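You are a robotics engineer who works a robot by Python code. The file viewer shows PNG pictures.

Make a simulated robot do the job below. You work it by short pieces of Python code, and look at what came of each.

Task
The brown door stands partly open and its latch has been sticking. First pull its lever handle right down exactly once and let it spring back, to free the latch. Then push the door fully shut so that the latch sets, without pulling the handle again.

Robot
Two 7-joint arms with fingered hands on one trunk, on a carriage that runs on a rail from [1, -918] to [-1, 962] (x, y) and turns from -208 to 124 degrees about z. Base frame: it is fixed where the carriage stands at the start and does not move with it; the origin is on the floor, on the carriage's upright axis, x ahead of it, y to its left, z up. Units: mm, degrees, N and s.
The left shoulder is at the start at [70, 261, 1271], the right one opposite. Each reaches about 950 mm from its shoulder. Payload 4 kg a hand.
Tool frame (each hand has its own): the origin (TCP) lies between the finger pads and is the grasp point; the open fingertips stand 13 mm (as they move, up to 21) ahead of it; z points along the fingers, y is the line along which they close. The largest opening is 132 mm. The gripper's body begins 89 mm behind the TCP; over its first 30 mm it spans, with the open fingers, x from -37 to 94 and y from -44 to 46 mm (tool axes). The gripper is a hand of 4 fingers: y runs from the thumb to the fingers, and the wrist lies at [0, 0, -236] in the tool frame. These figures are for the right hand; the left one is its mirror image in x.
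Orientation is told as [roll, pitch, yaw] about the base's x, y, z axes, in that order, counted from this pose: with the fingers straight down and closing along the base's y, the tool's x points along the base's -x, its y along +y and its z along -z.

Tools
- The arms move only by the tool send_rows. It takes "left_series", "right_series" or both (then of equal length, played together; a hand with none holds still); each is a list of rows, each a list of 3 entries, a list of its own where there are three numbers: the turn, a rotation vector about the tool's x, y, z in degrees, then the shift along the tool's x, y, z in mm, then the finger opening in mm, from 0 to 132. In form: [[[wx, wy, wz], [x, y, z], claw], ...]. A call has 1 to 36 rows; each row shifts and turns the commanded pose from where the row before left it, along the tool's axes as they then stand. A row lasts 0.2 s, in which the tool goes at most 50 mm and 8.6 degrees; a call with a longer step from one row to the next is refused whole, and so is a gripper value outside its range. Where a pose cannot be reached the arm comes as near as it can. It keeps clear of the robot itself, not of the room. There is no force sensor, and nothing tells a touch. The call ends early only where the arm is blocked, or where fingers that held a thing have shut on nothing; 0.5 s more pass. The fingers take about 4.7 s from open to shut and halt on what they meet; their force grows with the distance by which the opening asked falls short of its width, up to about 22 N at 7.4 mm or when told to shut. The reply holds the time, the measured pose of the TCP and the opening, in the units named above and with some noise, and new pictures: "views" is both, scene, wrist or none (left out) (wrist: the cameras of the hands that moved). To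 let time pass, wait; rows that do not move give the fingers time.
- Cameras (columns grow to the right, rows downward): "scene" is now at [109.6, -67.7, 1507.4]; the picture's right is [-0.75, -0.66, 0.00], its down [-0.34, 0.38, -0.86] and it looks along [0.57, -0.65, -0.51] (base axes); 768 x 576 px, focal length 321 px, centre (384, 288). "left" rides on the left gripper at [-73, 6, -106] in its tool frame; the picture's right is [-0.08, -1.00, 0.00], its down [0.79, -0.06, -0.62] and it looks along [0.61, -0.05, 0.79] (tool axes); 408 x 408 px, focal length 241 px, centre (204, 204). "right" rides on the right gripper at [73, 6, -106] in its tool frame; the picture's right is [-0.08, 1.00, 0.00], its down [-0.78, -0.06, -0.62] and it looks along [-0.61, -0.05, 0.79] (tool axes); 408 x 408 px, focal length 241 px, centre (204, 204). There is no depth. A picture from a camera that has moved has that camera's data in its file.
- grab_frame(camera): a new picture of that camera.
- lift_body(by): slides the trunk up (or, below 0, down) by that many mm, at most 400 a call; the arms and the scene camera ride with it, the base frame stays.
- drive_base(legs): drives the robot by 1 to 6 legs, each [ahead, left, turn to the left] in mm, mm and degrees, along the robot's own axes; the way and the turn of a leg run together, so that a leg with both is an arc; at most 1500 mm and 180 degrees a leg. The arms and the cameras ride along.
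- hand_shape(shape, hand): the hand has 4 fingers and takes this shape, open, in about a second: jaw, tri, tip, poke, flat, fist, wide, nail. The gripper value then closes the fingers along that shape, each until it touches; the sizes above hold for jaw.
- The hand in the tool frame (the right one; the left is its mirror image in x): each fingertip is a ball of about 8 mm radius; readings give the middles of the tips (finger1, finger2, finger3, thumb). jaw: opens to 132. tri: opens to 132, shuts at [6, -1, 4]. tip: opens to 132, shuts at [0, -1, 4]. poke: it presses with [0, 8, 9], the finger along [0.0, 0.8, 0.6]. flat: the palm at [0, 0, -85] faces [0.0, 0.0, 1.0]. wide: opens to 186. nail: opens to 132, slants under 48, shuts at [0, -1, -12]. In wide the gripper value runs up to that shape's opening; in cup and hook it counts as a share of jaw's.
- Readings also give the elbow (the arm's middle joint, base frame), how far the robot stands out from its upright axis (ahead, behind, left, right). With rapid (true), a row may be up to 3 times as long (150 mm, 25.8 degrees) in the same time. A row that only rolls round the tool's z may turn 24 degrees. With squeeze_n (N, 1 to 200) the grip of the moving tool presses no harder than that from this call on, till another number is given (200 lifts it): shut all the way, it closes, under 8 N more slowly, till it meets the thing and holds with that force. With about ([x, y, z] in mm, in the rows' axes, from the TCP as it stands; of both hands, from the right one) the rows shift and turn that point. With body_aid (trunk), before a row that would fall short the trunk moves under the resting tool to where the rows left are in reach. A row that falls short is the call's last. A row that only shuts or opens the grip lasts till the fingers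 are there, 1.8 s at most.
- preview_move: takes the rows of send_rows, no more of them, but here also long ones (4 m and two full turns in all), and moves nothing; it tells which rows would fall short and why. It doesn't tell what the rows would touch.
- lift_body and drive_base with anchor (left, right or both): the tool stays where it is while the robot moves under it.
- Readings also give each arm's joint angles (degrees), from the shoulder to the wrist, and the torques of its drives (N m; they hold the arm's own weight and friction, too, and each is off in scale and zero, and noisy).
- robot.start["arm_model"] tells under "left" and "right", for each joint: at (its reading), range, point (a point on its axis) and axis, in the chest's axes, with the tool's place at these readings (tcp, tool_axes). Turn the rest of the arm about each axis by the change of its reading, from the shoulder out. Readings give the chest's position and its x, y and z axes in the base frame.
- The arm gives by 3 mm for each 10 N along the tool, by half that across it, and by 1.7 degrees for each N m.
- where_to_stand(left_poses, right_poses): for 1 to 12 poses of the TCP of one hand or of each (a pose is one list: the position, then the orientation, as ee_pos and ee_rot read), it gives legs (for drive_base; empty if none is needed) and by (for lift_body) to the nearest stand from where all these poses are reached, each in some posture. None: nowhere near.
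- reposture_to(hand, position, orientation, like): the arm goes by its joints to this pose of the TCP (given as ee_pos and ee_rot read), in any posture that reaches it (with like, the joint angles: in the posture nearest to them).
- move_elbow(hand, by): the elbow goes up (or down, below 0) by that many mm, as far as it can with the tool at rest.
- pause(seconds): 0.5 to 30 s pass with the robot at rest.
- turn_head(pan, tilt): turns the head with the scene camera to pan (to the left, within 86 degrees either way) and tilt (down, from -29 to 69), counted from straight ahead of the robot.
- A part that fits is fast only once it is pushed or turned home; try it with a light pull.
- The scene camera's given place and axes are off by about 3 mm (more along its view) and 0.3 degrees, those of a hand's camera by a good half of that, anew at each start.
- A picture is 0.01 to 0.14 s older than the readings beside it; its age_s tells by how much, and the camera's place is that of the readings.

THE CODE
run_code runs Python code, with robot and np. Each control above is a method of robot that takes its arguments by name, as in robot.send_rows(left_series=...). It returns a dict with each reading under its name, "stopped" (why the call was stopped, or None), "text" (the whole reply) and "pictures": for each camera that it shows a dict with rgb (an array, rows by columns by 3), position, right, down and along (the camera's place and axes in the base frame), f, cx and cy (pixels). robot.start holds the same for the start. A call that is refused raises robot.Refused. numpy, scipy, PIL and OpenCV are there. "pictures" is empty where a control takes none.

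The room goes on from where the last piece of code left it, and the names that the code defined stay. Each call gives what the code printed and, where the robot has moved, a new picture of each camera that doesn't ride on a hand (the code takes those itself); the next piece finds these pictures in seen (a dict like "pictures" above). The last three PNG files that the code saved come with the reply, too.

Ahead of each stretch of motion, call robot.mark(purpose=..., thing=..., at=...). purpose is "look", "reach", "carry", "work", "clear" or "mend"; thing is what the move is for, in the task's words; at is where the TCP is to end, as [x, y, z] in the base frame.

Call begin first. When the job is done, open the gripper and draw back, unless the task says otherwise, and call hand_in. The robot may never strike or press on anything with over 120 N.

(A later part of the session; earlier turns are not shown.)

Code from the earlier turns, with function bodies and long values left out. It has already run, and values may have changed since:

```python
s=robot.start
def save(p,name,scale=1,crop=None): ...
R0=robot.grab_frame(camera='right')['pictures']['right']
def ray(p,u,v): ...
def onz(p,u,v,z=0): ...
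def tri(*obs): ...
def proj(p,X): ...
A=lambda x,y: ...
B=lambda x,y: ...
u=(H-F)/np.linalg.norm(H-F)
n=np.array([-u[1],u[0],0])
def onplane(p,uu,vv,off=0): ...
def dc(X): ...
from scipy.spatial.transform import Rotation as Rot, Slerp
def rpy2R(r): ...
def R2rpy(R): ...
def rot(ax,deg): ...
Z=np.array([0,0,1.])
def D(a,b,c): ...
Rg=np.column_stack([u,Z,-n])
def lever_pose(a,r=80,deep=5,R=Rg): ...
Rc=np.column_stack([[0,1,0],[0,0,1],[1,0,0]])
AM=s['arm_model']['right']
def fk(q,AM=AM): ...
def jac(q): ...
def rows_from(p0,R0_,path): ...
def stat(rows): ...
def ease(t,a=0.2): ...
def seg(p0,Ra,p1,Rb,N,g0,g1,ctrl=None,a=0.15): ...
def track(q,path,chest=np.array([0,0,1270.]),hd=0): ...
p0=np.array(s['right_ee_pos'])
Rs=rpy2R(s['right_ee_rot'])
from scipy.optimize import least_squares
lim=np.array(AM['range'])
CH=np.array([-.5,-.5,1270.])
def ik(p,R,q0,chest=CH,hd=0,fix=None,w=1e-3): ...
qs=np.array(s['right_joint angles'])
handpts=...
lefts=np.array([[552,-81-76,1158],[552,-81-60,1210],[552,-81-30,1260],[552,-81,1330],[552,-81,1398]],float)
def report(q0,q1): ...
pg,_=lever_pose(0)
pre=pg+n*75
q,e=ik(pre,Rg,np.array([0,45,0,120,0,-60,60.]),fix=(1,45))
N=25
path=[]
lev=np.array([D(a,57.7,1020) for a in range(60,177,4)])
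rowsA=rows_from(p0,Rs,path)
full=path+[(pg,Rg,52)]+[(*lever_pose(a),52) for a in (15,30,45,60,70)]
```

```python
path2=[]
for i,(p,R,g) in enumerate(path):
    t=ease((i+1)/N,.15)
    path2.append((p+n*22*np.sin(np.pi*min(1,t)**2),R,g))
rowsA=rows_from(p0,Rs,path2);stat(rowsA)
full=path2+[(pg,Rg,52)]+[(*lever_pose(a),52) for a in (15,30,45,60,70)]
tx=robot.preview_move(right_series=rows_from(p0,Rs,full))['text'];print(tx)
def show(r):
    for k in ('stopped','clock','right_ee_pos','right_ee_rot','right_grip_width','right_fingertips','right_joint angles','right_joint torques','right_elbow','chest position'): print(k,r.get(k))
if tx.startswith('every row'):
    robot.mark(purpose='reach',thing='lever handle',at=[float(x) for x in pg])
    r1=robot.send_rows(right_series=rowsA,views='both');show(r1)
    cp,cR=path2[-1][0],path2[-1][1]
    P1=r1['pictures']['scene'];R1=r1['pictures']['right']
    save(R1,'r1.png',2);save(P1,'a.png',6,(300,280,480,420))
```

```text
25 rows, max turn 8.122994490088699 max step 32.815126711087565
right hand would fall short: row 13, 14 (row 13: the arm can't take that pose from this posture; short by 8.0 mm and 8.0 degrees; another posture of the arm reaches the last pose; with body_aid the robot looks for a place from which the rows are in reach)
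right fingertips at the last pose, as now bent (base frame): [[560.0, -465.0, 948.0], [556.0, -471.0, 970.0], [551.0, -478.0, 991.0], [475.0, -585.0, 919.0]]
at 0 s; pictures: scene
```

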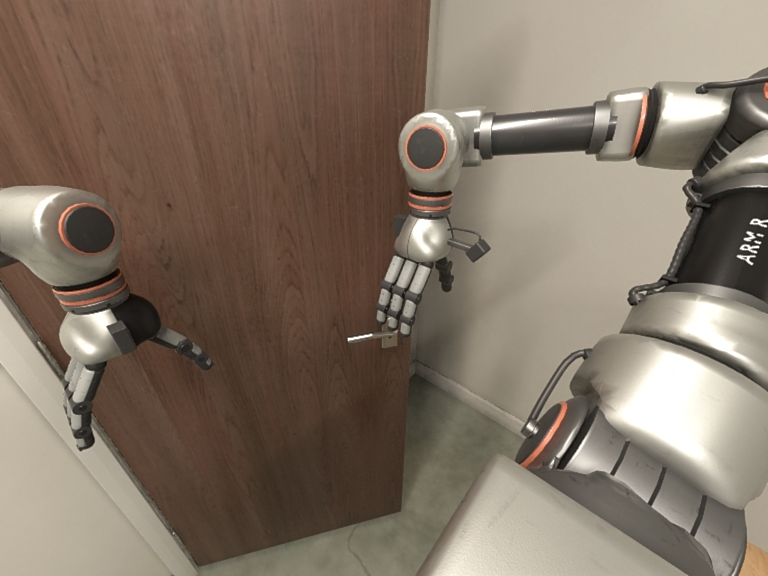

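```python
path2=[]
for i,(p,R,g) in enumerate(path):
    t=ease((i+1)/N,.15)
    k=np.clip((t-0.6)/0.4,0,1)
    path2.append((p+n*14*np.sin(np.pi*k)**2,R,g))
rowsA=rows_from(p0,Rs,path2);stat(rowsA)
print([round(np.linalg.norm(lev-(p+R@np.array([0,-g/2-10,4])),axis=1).min()) for p,R,g in path2])
full=path2+[(pg,Rg,52)]+[(*lever_pose(a),52) for a in (15,30,45,60,70)]
tx=robot.preview_move(right_series=rows_from(p0,Rs,full))['text'];print(tx)
if tx.startswith('every row'):
    robot.mark(purpose='reach',thing='lever handle',at=[float(x) for x in pg])
    r1=robot.send_rows(right_series=rowsA,views='both');show(r1)
    cp,cR=path2[-1][0],path2[-1][1]
    P1=r1['pictures']['scene'];R1=r1['pictures']['right']
    save(R1,'r1.png',2);save(P1,'a.png',6,(300,280,480,420))
```

```text
25 rows, max turn 8.122994490088699 max step 33.03139786276186
[242, 227, 206, 183, 163, 147, 134, 127, 127, 131, 136, 140, 142, 140, 135, 126, 114, 100, 80, 60, 46, 50, 62, 72, 75]
every row is in reach
right fingertips at the last pose, as now bent (base frame): [[560.0, -465.0, 948.0], [556.0, -471.0, 970.0], [552.0, -478.0, 991.0], [475.0, -586.0, 919.0]]
stopped None
clock 5.5
right_ee_pos [481.1, -440.2, 1019.7]
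right_ee_rot [89.8, -0.1, -124.7]
right_grip_width 51.8
right_fingertips [[22.9, 33.6, 5.2], [0.0, 34.2, 5.0], [-23.1, 34.5, 5.5], [-0.4, -35.4, 2.3]]
right_joint angles [-19.9, 25.7, -11.2, 123.9, -65.5, -58.0, 81.0]
right_joint torques [0.93, 8.25, 1.91, 5.68, -0.91, 0.3, 0.28]
right_elbow [-17.3, -416.4, 941.8]
chest position [-0.5, -0.5, 1270.2]
at 6 s; pictures: scene, r1.png, a.png
```

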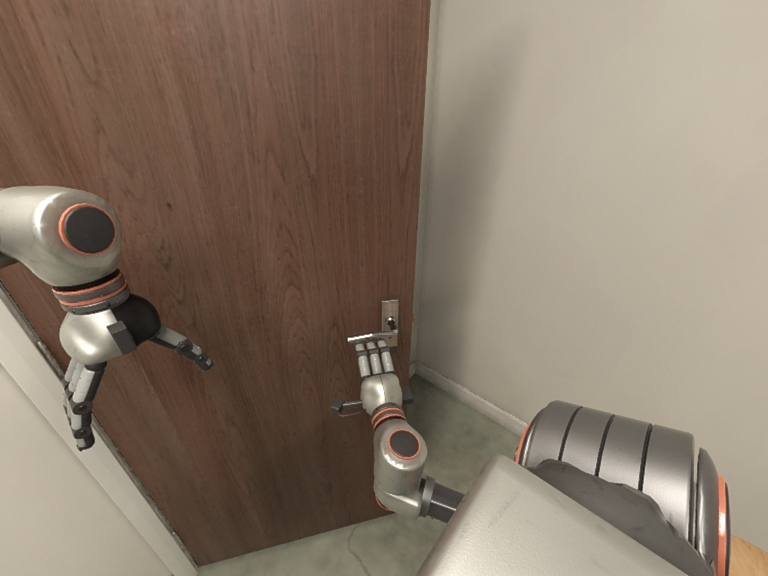

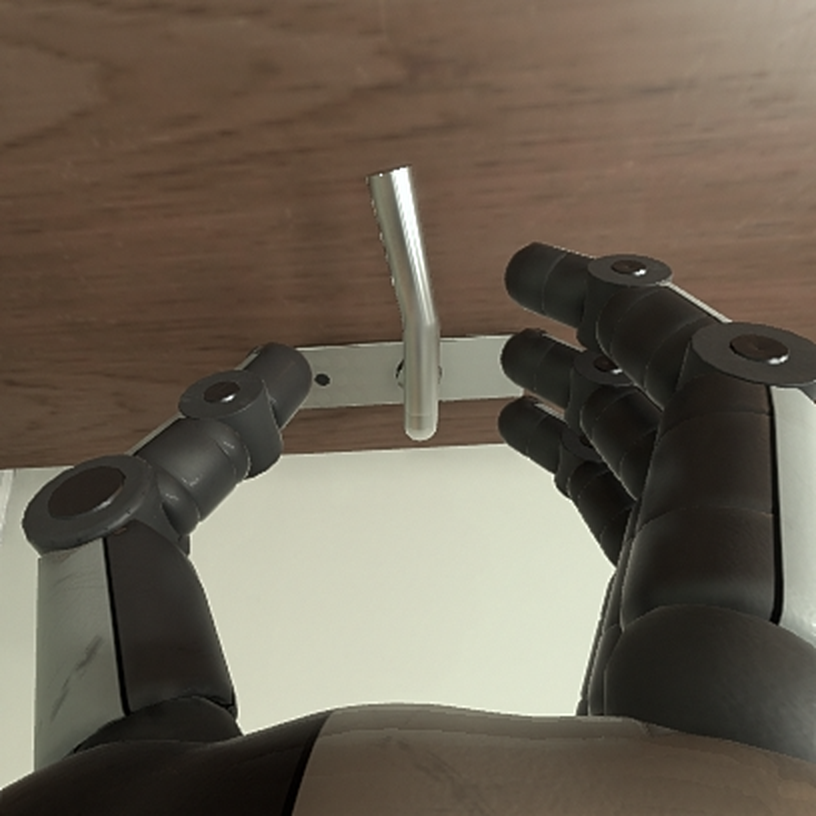

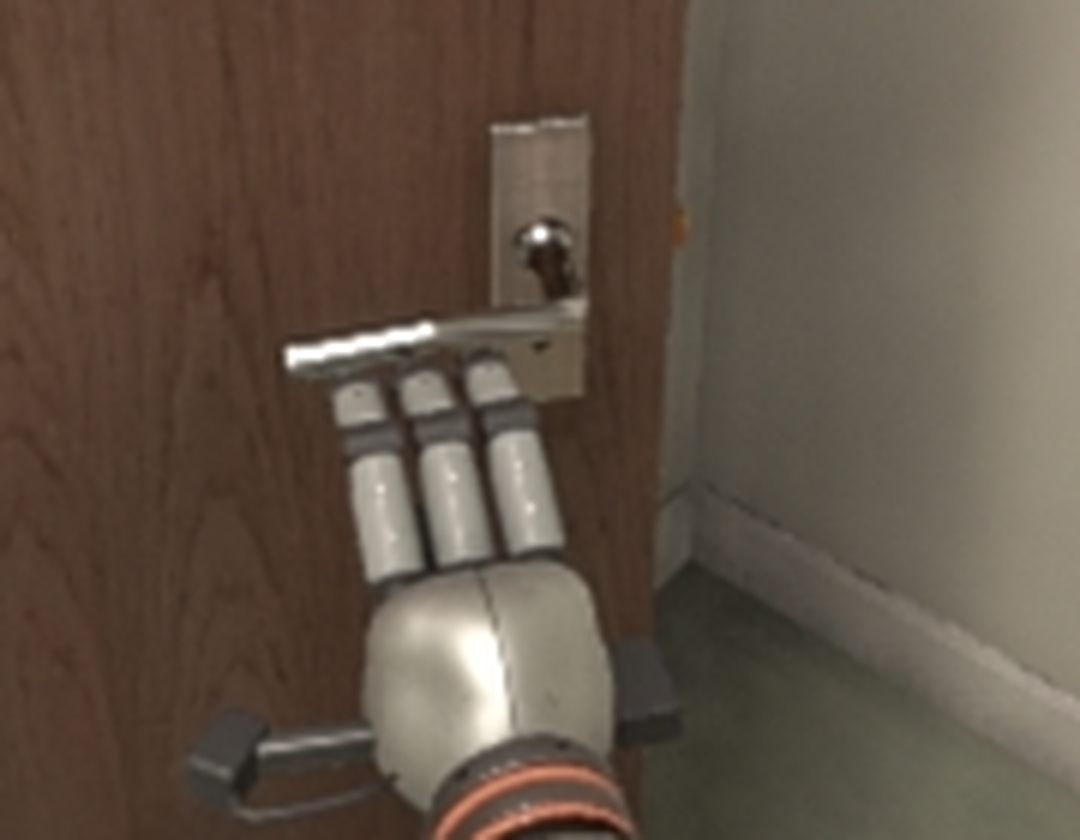

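```python
C=lambda x,y:(300+x/6,280+y/6)
for nm,obs in dict(tip=[(P1,*C(288,361)),(R0,*B(878,408)),(R1,194.5,86)],
                   kink=[(P1,*C(435,335)),(R1,210.5,164)],
                   rose=[(P1,*C(543,241)),(R0,*B(277,362)),(R1,209.5,186.5)],
                   bend=[(P1,*C(568,315)),(R0,*B(345,205)),(R1,210.5,213)]).items():
    X,e=tri(*obs);print(nm,dc(X),e)
for uv in [(194.5,86),(210.5,164),(210.5,207)]:
    print(dc(onplane(R1,*uv,57.7)))
print(dc(onplane(R1,184,88,57.7)),dc(onplane(R1,205,84,57.7)))
save(R1,'b.png',6,(130,70,290,240))
```

```text
tip [ 175.98   55.16 1016.8 ] [np.float64(1.4), np.float64(1.1), np.float64(0.8)]
kink [ 117.59   59.29 1023.  ] [np.float64(0.9), np.float64(0.9)]
rose [  59.17    4.57 1019.5 ] [np.float64(1.2), np.float64(0.3), np.float64(1.0)]
bend [  59.     51.09 1018.4 ] [np.float64(2.8), np.float64(2.1), np.float64(1.8)]
[ 176.73   57.7  1016.18]
[ 117.71   57.7  1023.32]
[  72.96   57.7  1020.64]
[ 176.05   57.7  1009.06] [ 177.42   57.7  1023.25]
at 6 s; pictures: b.png
```

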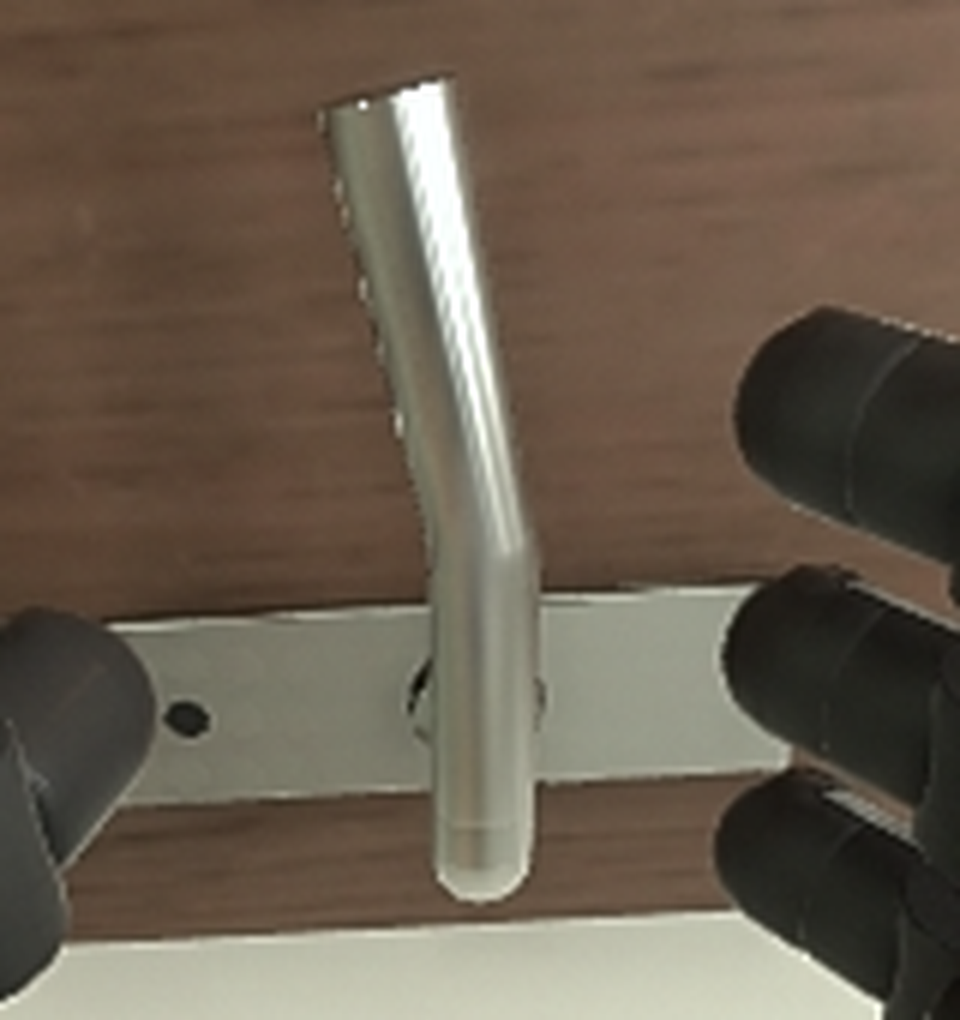

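```python
piv=D(59.3,57,1019.8)
Rg2=rot(n,6)@Rg
def lp(a,r=81,deep=0):
    Q=rot(n,a); return piv+Q@(u*r+Z*0.8)-n*deep, Q@Rg2
def go(path,views='both',**kw):
    global cp,cR
    rows=rows_from(cp,cR,path);stat(rows)
    r=robot.send_rows(right_series=rows,views=views,**kw) if views else robot.send_rows(right_series=rows,**kw)
    cp,cR=path[-1][0],path[-1][1]
    show(r)
    print('pos err (tool)',cR.T@(np.array(r['right_ee_pos'])-cp),'rot err',Rot.from_matrix(cR.T@rpy2R(r['right_ee_rot'])).as_rotvec(degrees=True))
    return r
pg,Rq=lp(0)
robot.mark(purpose='reach',thing='lever handle',at=[float(x) for x in pg])
r2=go(seg(cp,cR,pg,Rq,5,52,32,a=0.3)+[(pg,Rq,0)])
P2=r2['pictures']['scene'];R2=r2['pictures']['right']
save(R2,'r1.png',2);save(P2,'a.png',6,(300,280,480,420))
```

```text
6 rows, max turn 1.7142853397110855 max step 20.202017208343204
stopped None
clock 8.7
right_ee_pos [538.6, -480.0, 1017.5]
right_ee_rot [89.7, -6.0, -124.8]
right_grip_width 9.3
right_fingertips [[22.6, 13.6, 4.8], [0.8, 13.8, 5.7], [-23.5, 13.2, 5.0], [0.1, -12.1, 3.5]]
right_joint angles [-11.7, 30.0, -10.0, 116.0, -58.4, -56.0, 75.9]
right_joint torques [4.74, 11.4, 3.12, 6.13, -1.22, 0.36, 0.28]
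right_elbow [32.4, -443.1, 945.2]
chest position [-0.4, -0.7, 1270.1]
pos err (tool) [-0.64 -3.18 -0.1 ] rot err [ 0.3  -0.01  0.  ]
at 9 s; pictures: scene, r1.png, a.png
```

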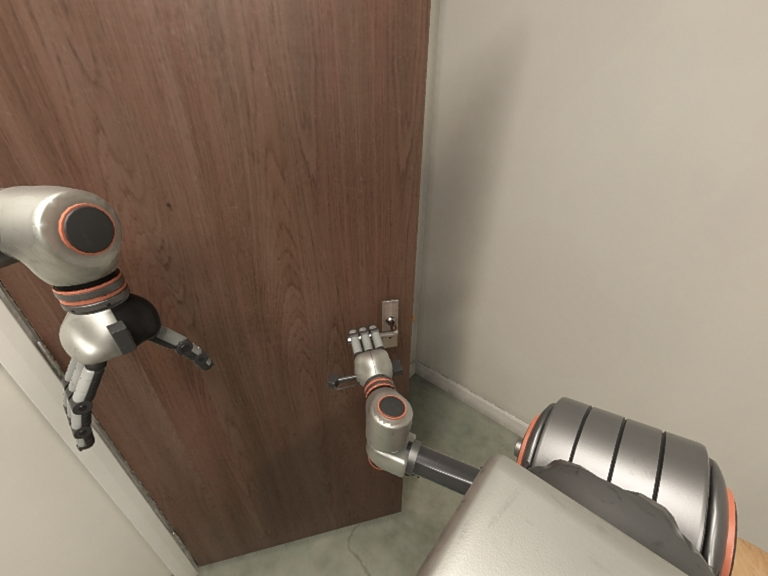

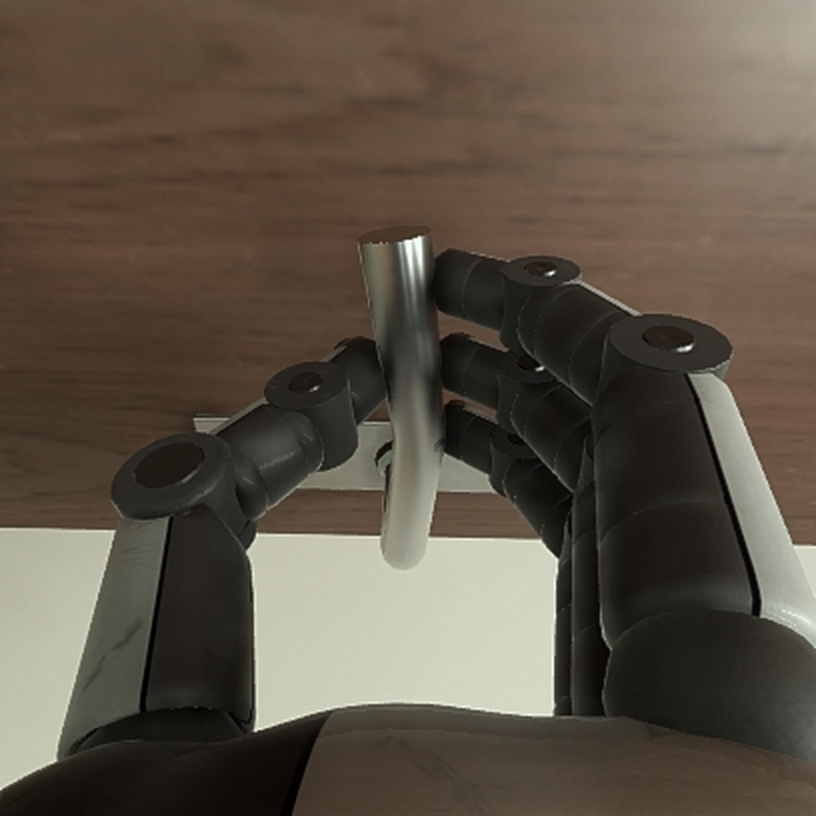

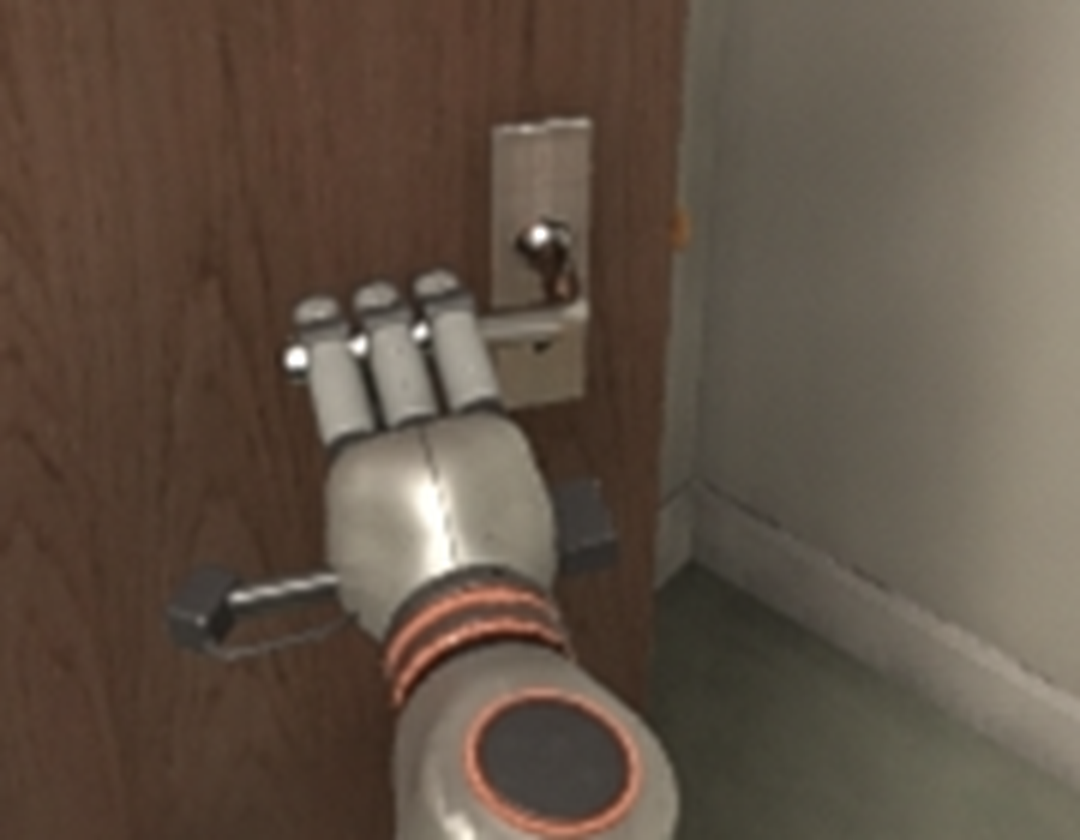

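```python
def force(r,ref):
    J=jac(np.array(r['right_joint angles']));dt=np.array(r['right_joint torques'])-np.array(ref['right_joint torques'])
    f=np.linalg.lstsq(J[:3].T,dt,rcond=None)[0]
    return rpy2R(r['right_ee_rot']).T@f
robot.mark(purpose='work',thing='lever handle',at=[float(x) for x in lp(45)[0]])
r3=go([(*lp(a),0) for a in (2,6,10,14,18,22,26,30)])
print('F tool',force(r3,r2))
P3=r3['pictures']['scene'];R3=r3['pictures']['right']
save(R3,'r1.png',2);save(P3,'a.png',6,(300,280,480,420))
```

```text
8 rows, max turn 4.000000000000004 max step 5.653994208190757
stopped None
clock 10.6
right_ee_pos [531.7, -487.9, 980.9]
right_ee_rot [89.9, -35.6, -124.4]
right_grip_width 9.1
right_fingertips [[22.8, 15.4, 5.0], [0.8, 13.8, 5.7], [-23.5, 13.2, 5.0], [0.1, -12.1, 3.5]]
right_joint angles [-13.3, 36.6, -14.9, 110.5, -62.3, -58.4, 59.2]
right_joint torques [2.23, 10.93, 0.41, 3.69, -0.06, 0.93, 0.12]
right_elbow [31.5, -473.8, 971.1]
chest position [-0.3, -0.6, 1271.1]
pos err (tool) [-1.3   0.18 -1.26] rot err [-0.13  0.31  0.4 ]
F tool [ 5.23 -4.25  1.63]
at 11 s; pictures: scene, r1.png, a.png
```

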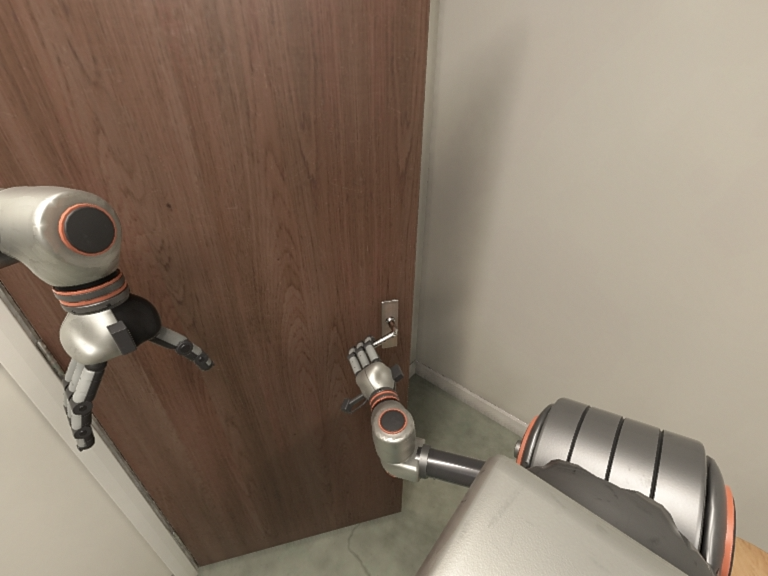

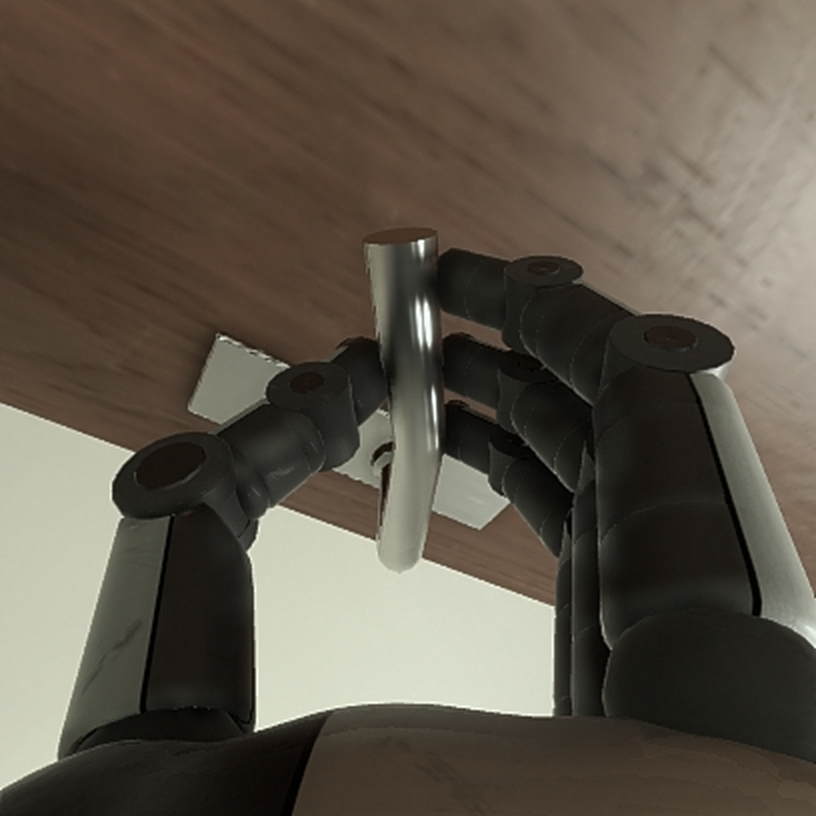

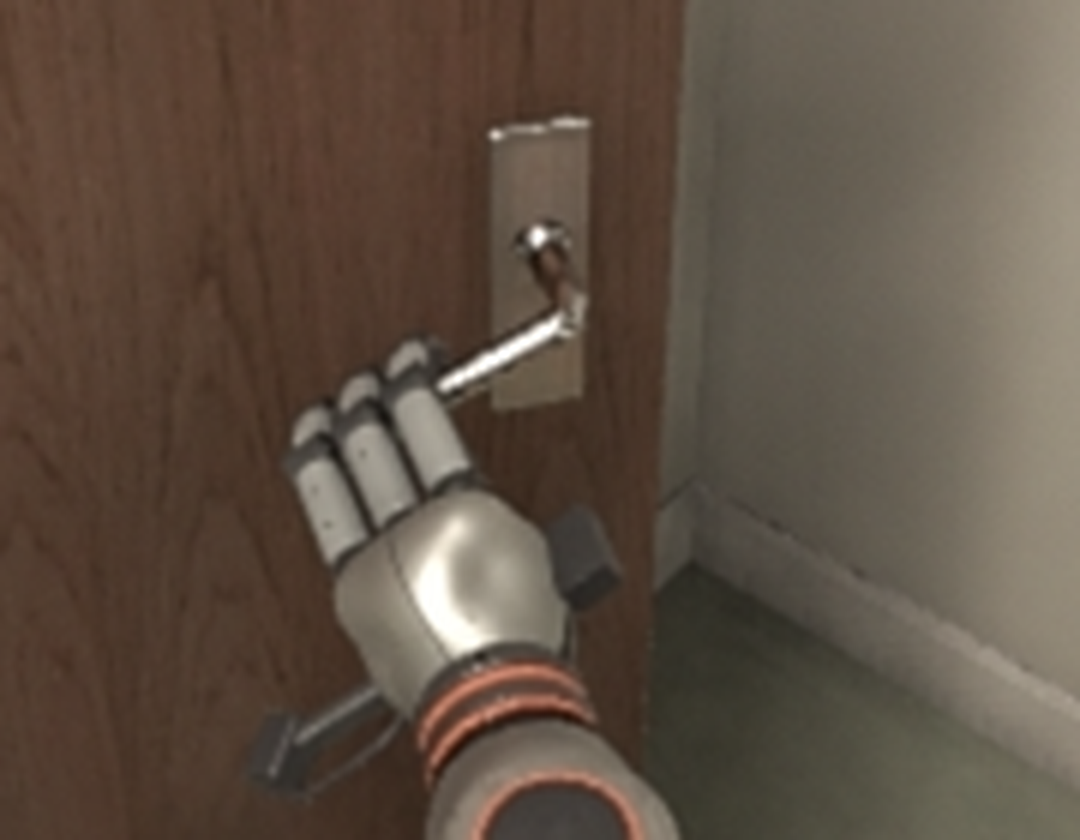

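```python
ang=30
for nxt in (36,42,48):
    r4=go([(*lp(a),0) for a in (ang+3,nxt)]);ang=nxt
    f=force(r4,r2);err=cR.T@(np.array(r4['right_ee_pos'])-cp)
    print('== ang',ang,'F tool',f)
    if r4['stopped'] or f[1]<-14 or err[1]>2 or r4['right_fingertips'][0][1]>17.5: break
P4=r4['pictures']['scene'];R4=r4['pictures']['right']
save(R4,'r1.png',2);save(P4,'a.png',6,(300,280,480,420))
```

```text
2 rows, max turn 3.000000000000008 max step 4.240872451040753
stopped None
clock 11.4
right_ee_pos [530.9, -491.5, 975.1]
right_ee_rot [89.8, -41.8, -124.7]
right_grip_width 9.0
right_fingertips [[22.8, 15.4, 5.0], [0.8, 13.8, 5.7], [-23.5, 13.2, 5.0], [0.1, -12.1, 3.5]]
right_joint angles [-13.5, 37.6, -15.7, 109.6, -62.7, -59.1, 55.1]
right_joint torques [2.02, 10.52, -0.14, 3.35, -0.07, 1.06, 0.09]
right_elbow [30.5, -482.2, 970.0]
chest position [-0.2, -0.3, 1271.1]
pos err (tool) [-1.37  1.81  0.14] rot err [0.14 0.07 0.2 ]
== ang 36 F tool [ 6.83 -4.02  1.87]
2 rows, max turn 3.000000000000001 max step 4.240872451040674
stopped None
clock 12.3
right_ee_pos [527.9, -496.3, 969.5]
right_ee_rot [89.9, -47.6, -124.6]
right_grip_width 9.1
right_fingertips [[22.8, 15.4, 5.0], [0.8, 13.8, 5.7], [-23.0, 11.3, 4.7], [0.1, -10.4, 2.5]]
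right_joint angles [-14.2, 39.0, -16.2, 108.8, -63.2, -59.3, 51.8]
right_joint torques [2.0, 11.37, 0.38, 3.01, 0.16, 0.73, 0.11]
right_elbow [24.9, -490.9, 977.2]
chest position [-0.1, -0.1, 1271.1]
pos err (tool) [-2.59  2.07  0.42] rot err [-0.04  0.13  0.4 ]
== ang 42 F tool [ 6.07 -4.45  2.91]
at 12 s; pictures: scene, r1.png, a.png
```

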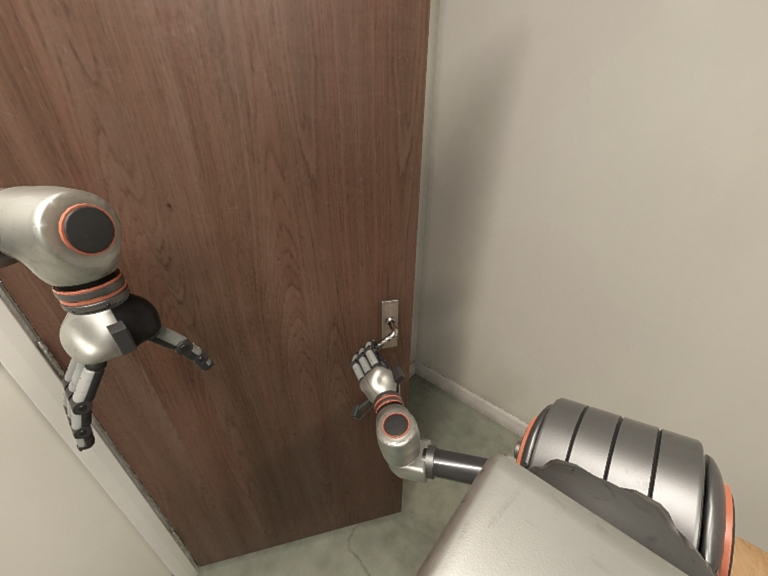

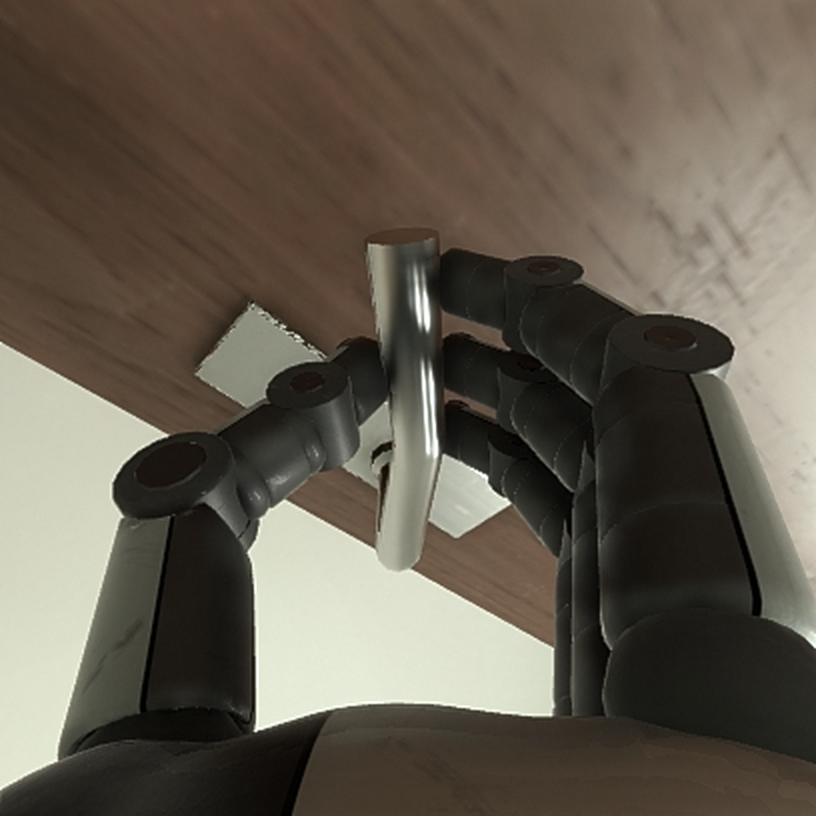

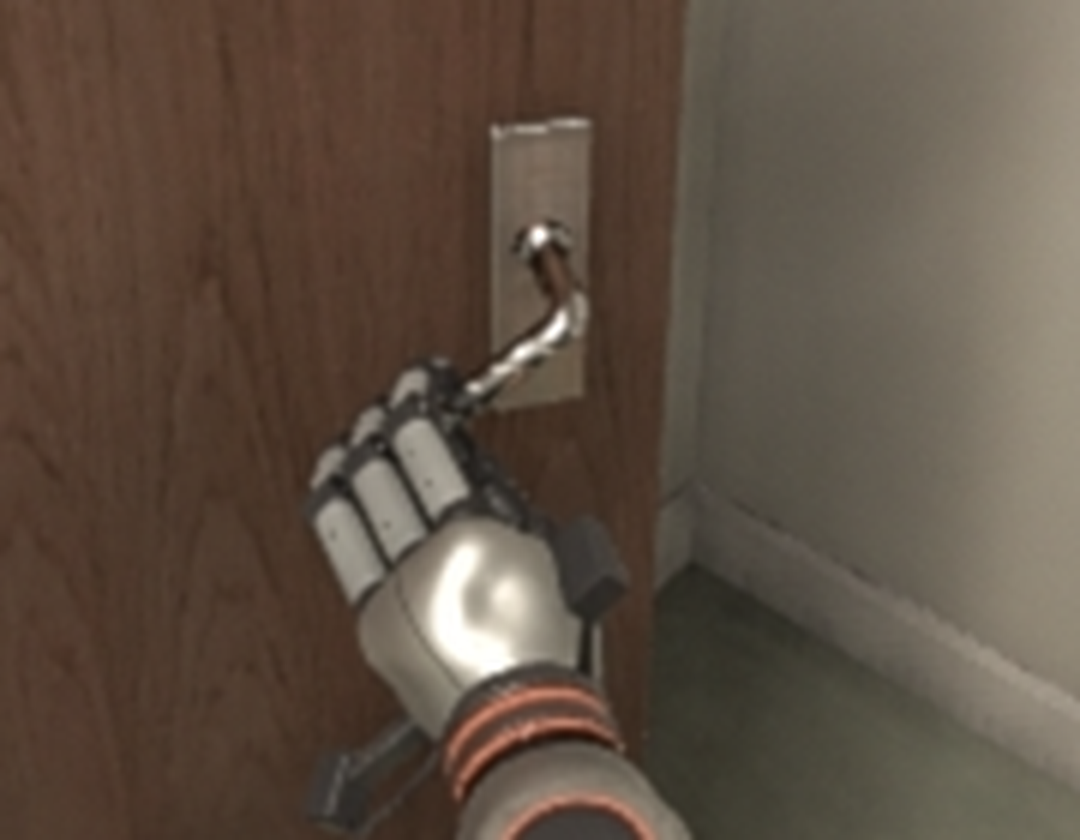

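```python
for nxt in (48,54,60):
    r5=go([(*lp(a),0) for a in (ang+3,nxt)]);ang=nxt
    f=force(r5,r4);err=cR.T@(np.array(r5['right_ee_pos'])-cp)
    print('== ang',ang,'dF tool',f)
    if r5['stopped'] or f[1]<-5 or err[1]>4.5 or r5['right_fingertips'][0][1]>17.5: break
P5=r5['pictures']['scene'];R5=r5['pictures']['right']
save(R5,'r1.png',2);save(P5,'a.png',6,(300,280,480,420))
```

```text
2 rows, max turn 3.000000000000002 max step 4.240872451040738
stopped None
clock 13.2
right_ee_pos [526.8, -499.4, 962.6]
right_ee_rot [90.2, -53.5, -124.7]
right_grip_width 6.8
right_fingertips [[22.4, 16.8, 5.7], [0.1, 12.6, 5.7], [-23.1, 9.2, 3.7], [0.5, -4.3, -0.1]]
right_joint angles [-14.6, 40.2, -16.7, 108.0, -63.7, -59.6, 48.1]
right_joint torques [-2.32, 10.34, 1.09, 1.81, 0.71, -0.82, 0.07]
right_elbow [24.4, -493.9, 982.9]
chest position [0.7, 2.3, 1272.4]
pos err (tool) [-0.48  3.52  1.28] rot err [-0.27  0.05  0.5 ]
== ang 48 dF tool [-4.09 -7.7  -8.28]
at 13 s; pictures: scene, r1.png, a.png
```

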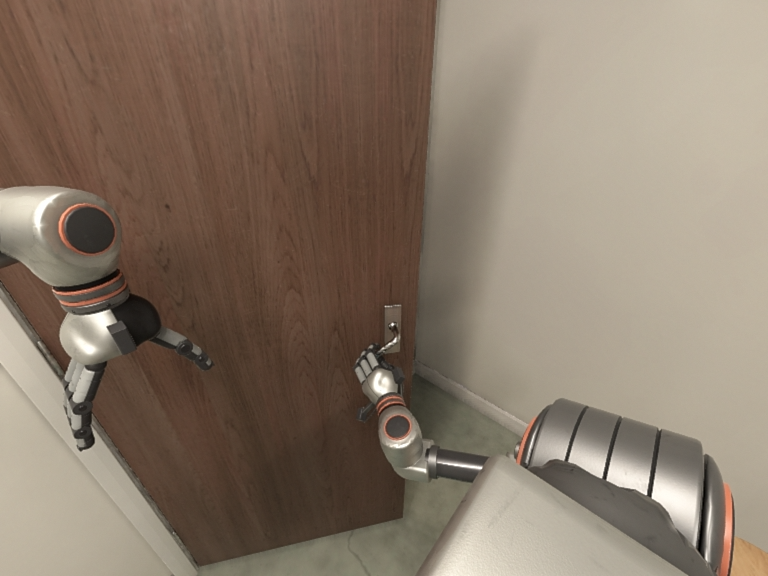

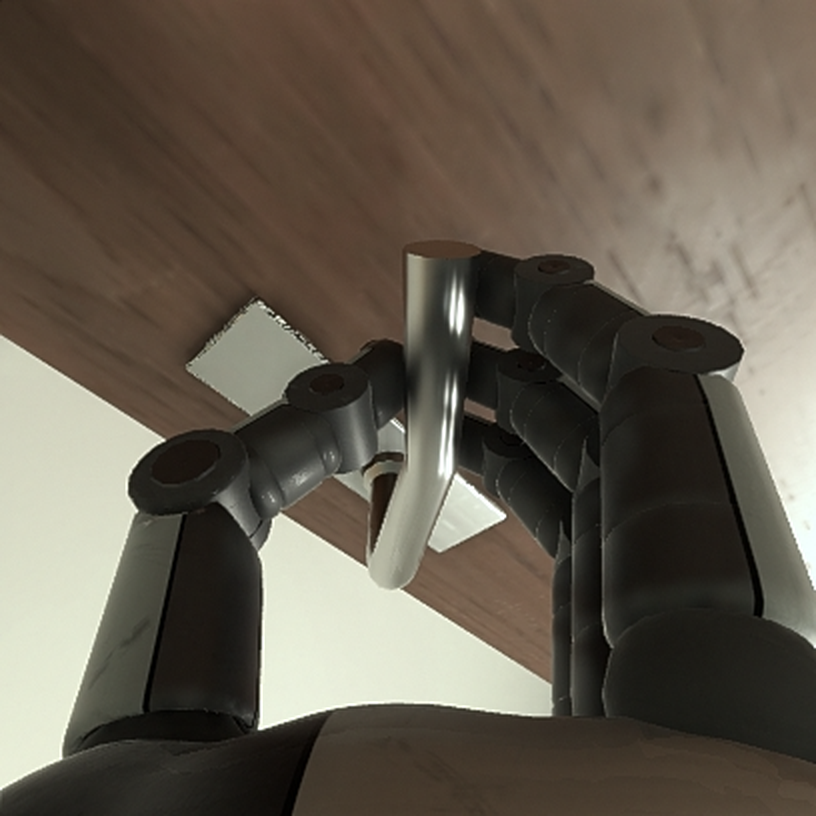

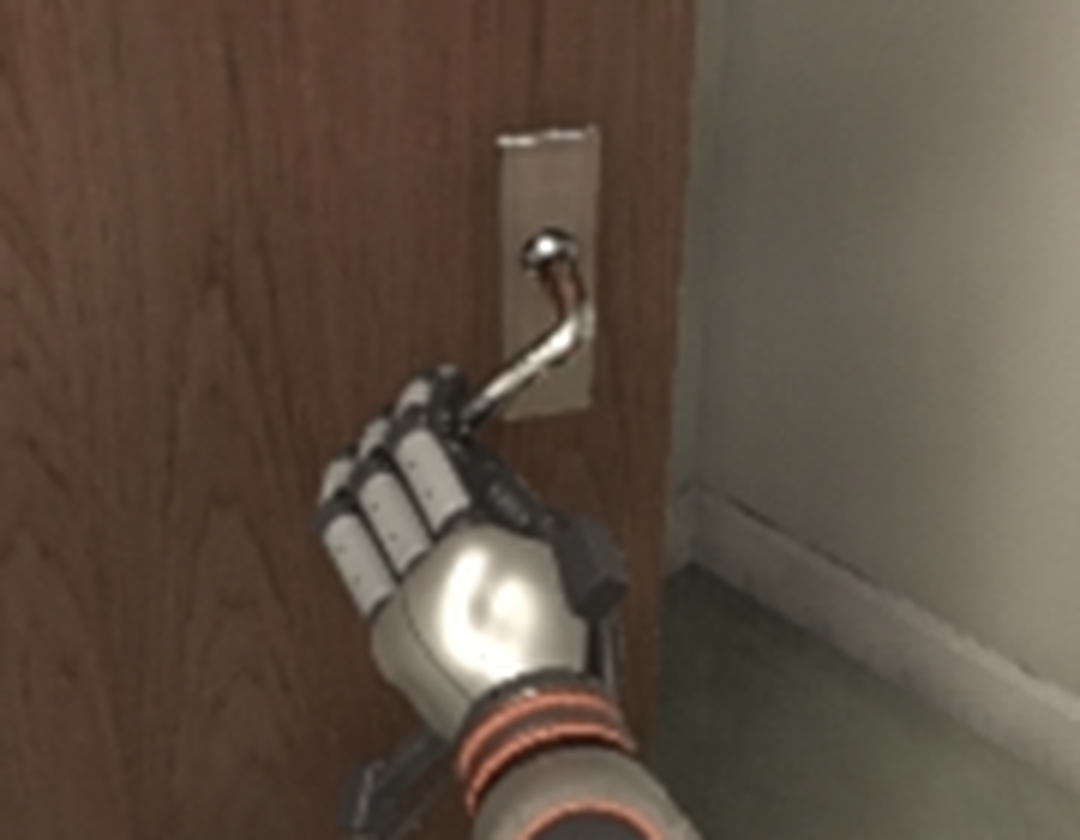

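```python
r6=robot.grab_frame(camera='right');R6=r6['pictures']['right'];show(r6)
P6=robot.grab_frame(camera='scene')['pictures']['scene']
save(R6,'r1.png',2);save(P6,'a.png',6,(300,280,480,420))
HG=np.array([946,15,0.])
def doorpt(X,dth):  # dth>0 closes
    return HG+rot(Z,dth)@(X-HG)
def fit(p,tip,corners):
    def f(x):
        dth,a=x
        T=piv+rot(n,a)@(u*117.2+Z*-3.4)
        e=list(proj(p,doorpt(T,dth))-np.array(tip)/2)
        for k,uv in corners.items():
            X=dict(bl=D(79.5,4,931),br=D(39,4,931),tr=D(39,4,1080))[k]
            e+=list(proj(p,doorpt(X,dth))-np.array(uv)/2)
        return e
    r=least_squares(f,[0,30]);return r.x,r.fun
print(fit(R2,(395,234),dict(bl=(193,415))))
print(fit(R3,(400,236),dict(bl=(218,333),br=(188,409),tr=(480,529))))
print(fit(R4,(403,237),dict(bl=(252,301),br=(195,373),tr=(457,538))))
print(fit(R5,(442,249),dict(bl=(257,297),br=(186,367),tr=(440,552))))
```

```text
stopped None
clock None
right_ee_pos None
right_ee_rot None
right_grip_width None
right_fingertips None
right_joint angles None
right_joint torques None
right_elbow None
chest position None
(array([ 0.24, -0.4 ]), array([-0.01,  1.69,  2.16,  0.06]))
(array([ 0.01, 28.24]), array([-0.03,  1.15,  1.38,  1.54,  1.08,  0.12, -0.6 , -0.72]))
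(array([-0.09, 39.92]), array([ 0.03, -1.24, -0.1 ,  1.7 ,  0.5 ,  0.48,  0.08, -0.64]))
(array([-0.47, 40.4 ]), array([-0.04,  0.37,  0.55,  1.94,  1.54,  0.21, -0.23, -0.76]))
at 14 s; pictures: r1.png, a.png
```

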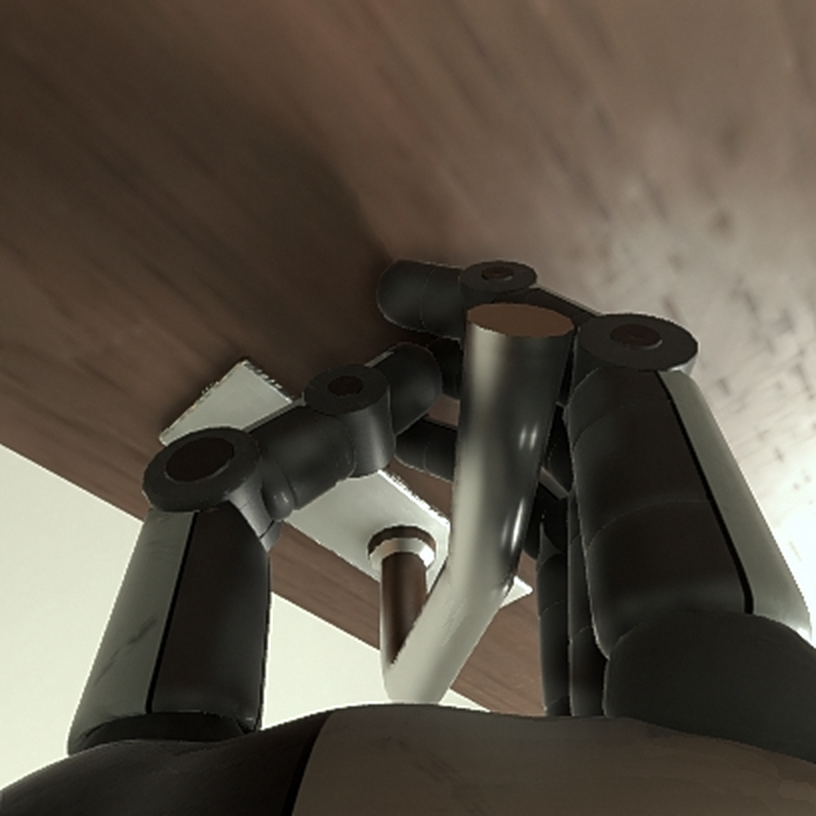

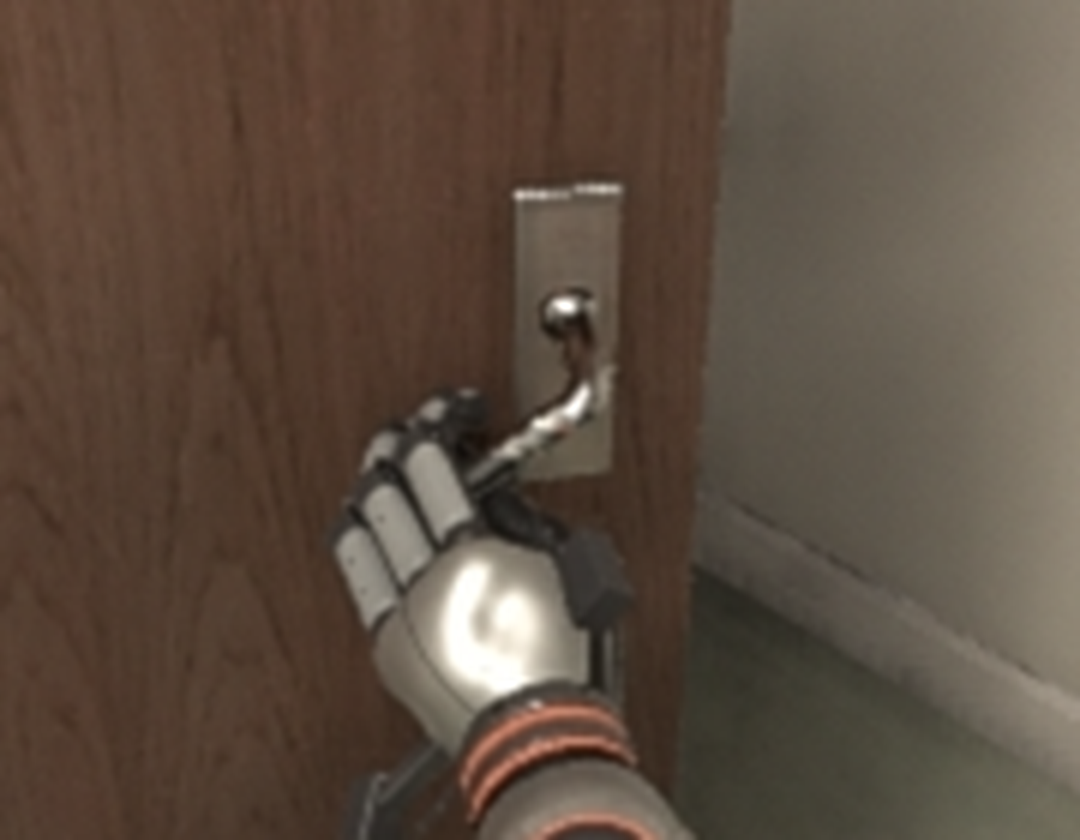

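```python
x6,e6=fit(R6,(520,320),dict(bl=(245,358),br=(159,438),tr=(478,628)));print(x6,e6)
print(fit(R6,(520,320),dict(bl=(245,358),br=(159,438))))
def fitdoor(p,obs):
    r=least_squares(lambda x:np.concatenate([proj(p,doorpt(X,x[0]))-np.array(uv) for X,uv in obs]),[0]);return r.x,r.fun
rose=D(59.2,4.6,1019.5)
print(fitdoor(P1,[(rose,C(543,241))]),fitdoor(P6,[(rose,C(568,313))]))
print({k:v for k,v in R6.items() if k!='rgb'})
print({k:v for k,v in R5.items() if k!='rgb'})
for p in (P1,P2,P3,P4,P5,P6): print(p['position'])
R7=robot.grab_frame(camera='right')['pictures']['right']
save(R7,'r1.png',2)
```

```text
[-3.95 39.15] [ -0.06   0.53  -0.34   1.63   0.56   0.42 -11.63  -0.46]
(array([-3.9 , 39.05]), array([ 0.01, -0.1 , -0.08,  1.07,  0.96, -0.26]))
(array([-0.11]), array([-0.3 ,  0.13])) (array([-4.05]), array([-0.12,  0.04]))
{'position': array([ 462.6, -398.5,  906.1]), 'right': array([0.43, 0.62, 0.65]), 'down': array([-0.8 , -0.07,  0.6 ]), 'along': array([ 0.42, -0.78,  0.46]), 'f': 241.4, 'cx': 204.0, 'cy': 204.0, 'age_s': 0.032}
{'position': array([ 467.7, -400. ,  909.5]), 'right': array([0.43, 0.62, 0.66]), 'down': array([-0.8 , -0.07,  0.59]), 'along': array([ 0.42, -0.78,  0.47]), 'f': 241.4, 'cx': 204.0, 'cy': 204.0, 'age_s': 0.024}
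[ 109.6  -67.7 1507.6]
[ 109.6  -67.9 1507.4]
[ 108.3  -67.9 1507.8]
[ 108.4  -67.3 1507.8]
[ 109.4  -65.8 1507.8]
[ 108.1  -66.3 1507.7]
at 14 s; pictures: r1.png
```

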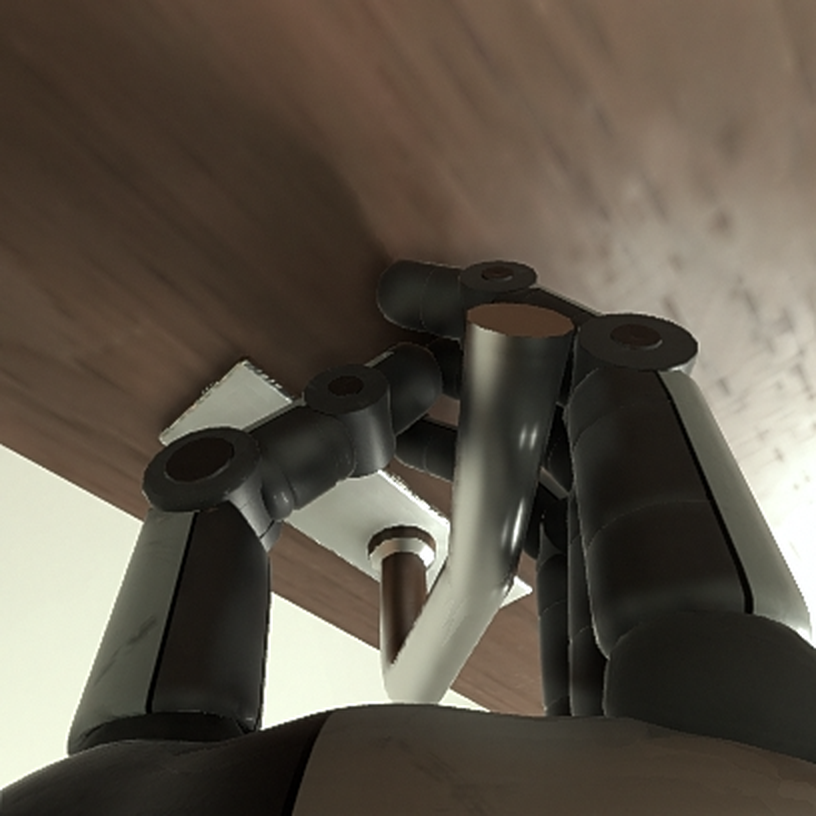

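```python
DTH=-3.95
Qd=rot(Z,DTH);n2=Qd@n;u2=Qd@u
TH0=34.79-DTH
def push_pose(th,r,z,off,yaw):
    # th: door opening angle; off: TCP distance in front of the door face; yaw: heading of tool z
    Q=rot(Z,-th)
    p=HG+Q@np.array([5-off,-r,0])+Z*z
    return p,rot(Z,yaw)@Rc
print(dc(push_pose(34.79,600,1200,0,0)[0]))
base=[(doorpt(lp(0,deep=38)[0],DTH),Qd@Rg2,55),(doorpt(lp(0,deep=-40)[0],DTH),Qd@Rg2,55)]
for r_,z_,yaw,off in [(300,1230,0,-25),(300,1230,0,-45),(450,1250,-11,-25),(500,1250,-14,-25),(500,1250,-14,-10),(550,1260,-17,-15)]:
    pth=base+[(*push_pose(TH0,max(r_,500),z_,40,-TH0),55)]+[(*push_pose(th,max(r_,500) if th>10 else r_,z_,4,yaw+(-TH0-yaw)*th/TH0),55) for th in (TH0,30,20,10,5,0)]+[(*push_pose(0,r_,z_,off,yaw),55)]
    print(r_,z_,yaw,off,pth[-1][0],robot.preview_move(right_series=rows_from(cp,cR,pth))['text'].split('\n')[0])
```

```text
[ 178.29   -0.05 1200.  ]
300 1230 0 -25 [ 976. -285. 1230.] every row is in reach
300 1230 0 -45 [ 996. -285. 1230.] every row is in reach
450 1250 -11 -25 [ 976. -435. 1250.] every row is in reach
500 1250 -14 -25 [ 976. -485. 1250.] every row is in reach
500 1250 -14 -10 [ 961. -485. 1250.] every row is in reach
550 1260 -17 -15 [ 966. -535. 1260.] every row is in reach
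at 14 s; pictures: scene
```

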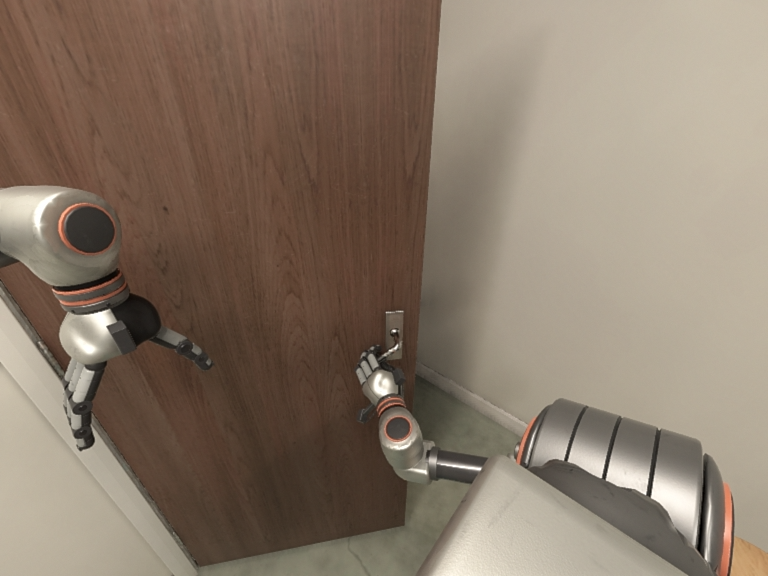

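```python
pth=[];M=10
for i in range(1,M+1):
    t=ease(i/M,0.25);a=48*(1-t)
    pa,Ra=lp(a);pb=doorpt(lp(a,deep=39)[0],DTH)
    pth.append(((1-t)*pa+t*pb,rot(Z,DTH*t)@Ra,min(58,8+5.5*i)))
robot.mark(purpose='clear',thing='lever handle',at=[float(x) for x in doorpt(lp(0,deep=-40)[0],DTH)])
r8=go(pth)
P8=r8['pictures']['scene'];R8=r8['pictures']['right']
save(R8,'r1.png',2);save(P8,'a.png',6,(300,280,480,420))
```

```text
10 rows, max turn 6.421611114887077 max step 9.248135573142424
stopped None
clock 16.0
right_ee_pos [536.3, -474.1, 1020.5]
right_ee_rot [89.8, -6.1, -128.5]
right_grip_width 56.2
right_fingertips [[23.1, 36.5, 4.8], [-0.5, 36.0, 6.5], [-23.6, 36.4, 4.9], [0.3, -37.9, 3.6]]
right_joint angles [-9.3, 27.1, -11.7, 115.3, -60.5, -60.2, 73.9]
right_joint torques [4.74, 10.19, 2.27, 5.55, -0.96, 0.27, 0.3]
right_elbow [44.8, -425.7, 934.6]
chest position [0.4, -0.6, 1270.2]
pos err (tool) [ 0.12 -0.09 -0.44] rot err [ 0.17  0.24 -0.1 ]
at 16 s; pictures: scene, r1.png, a.png
```

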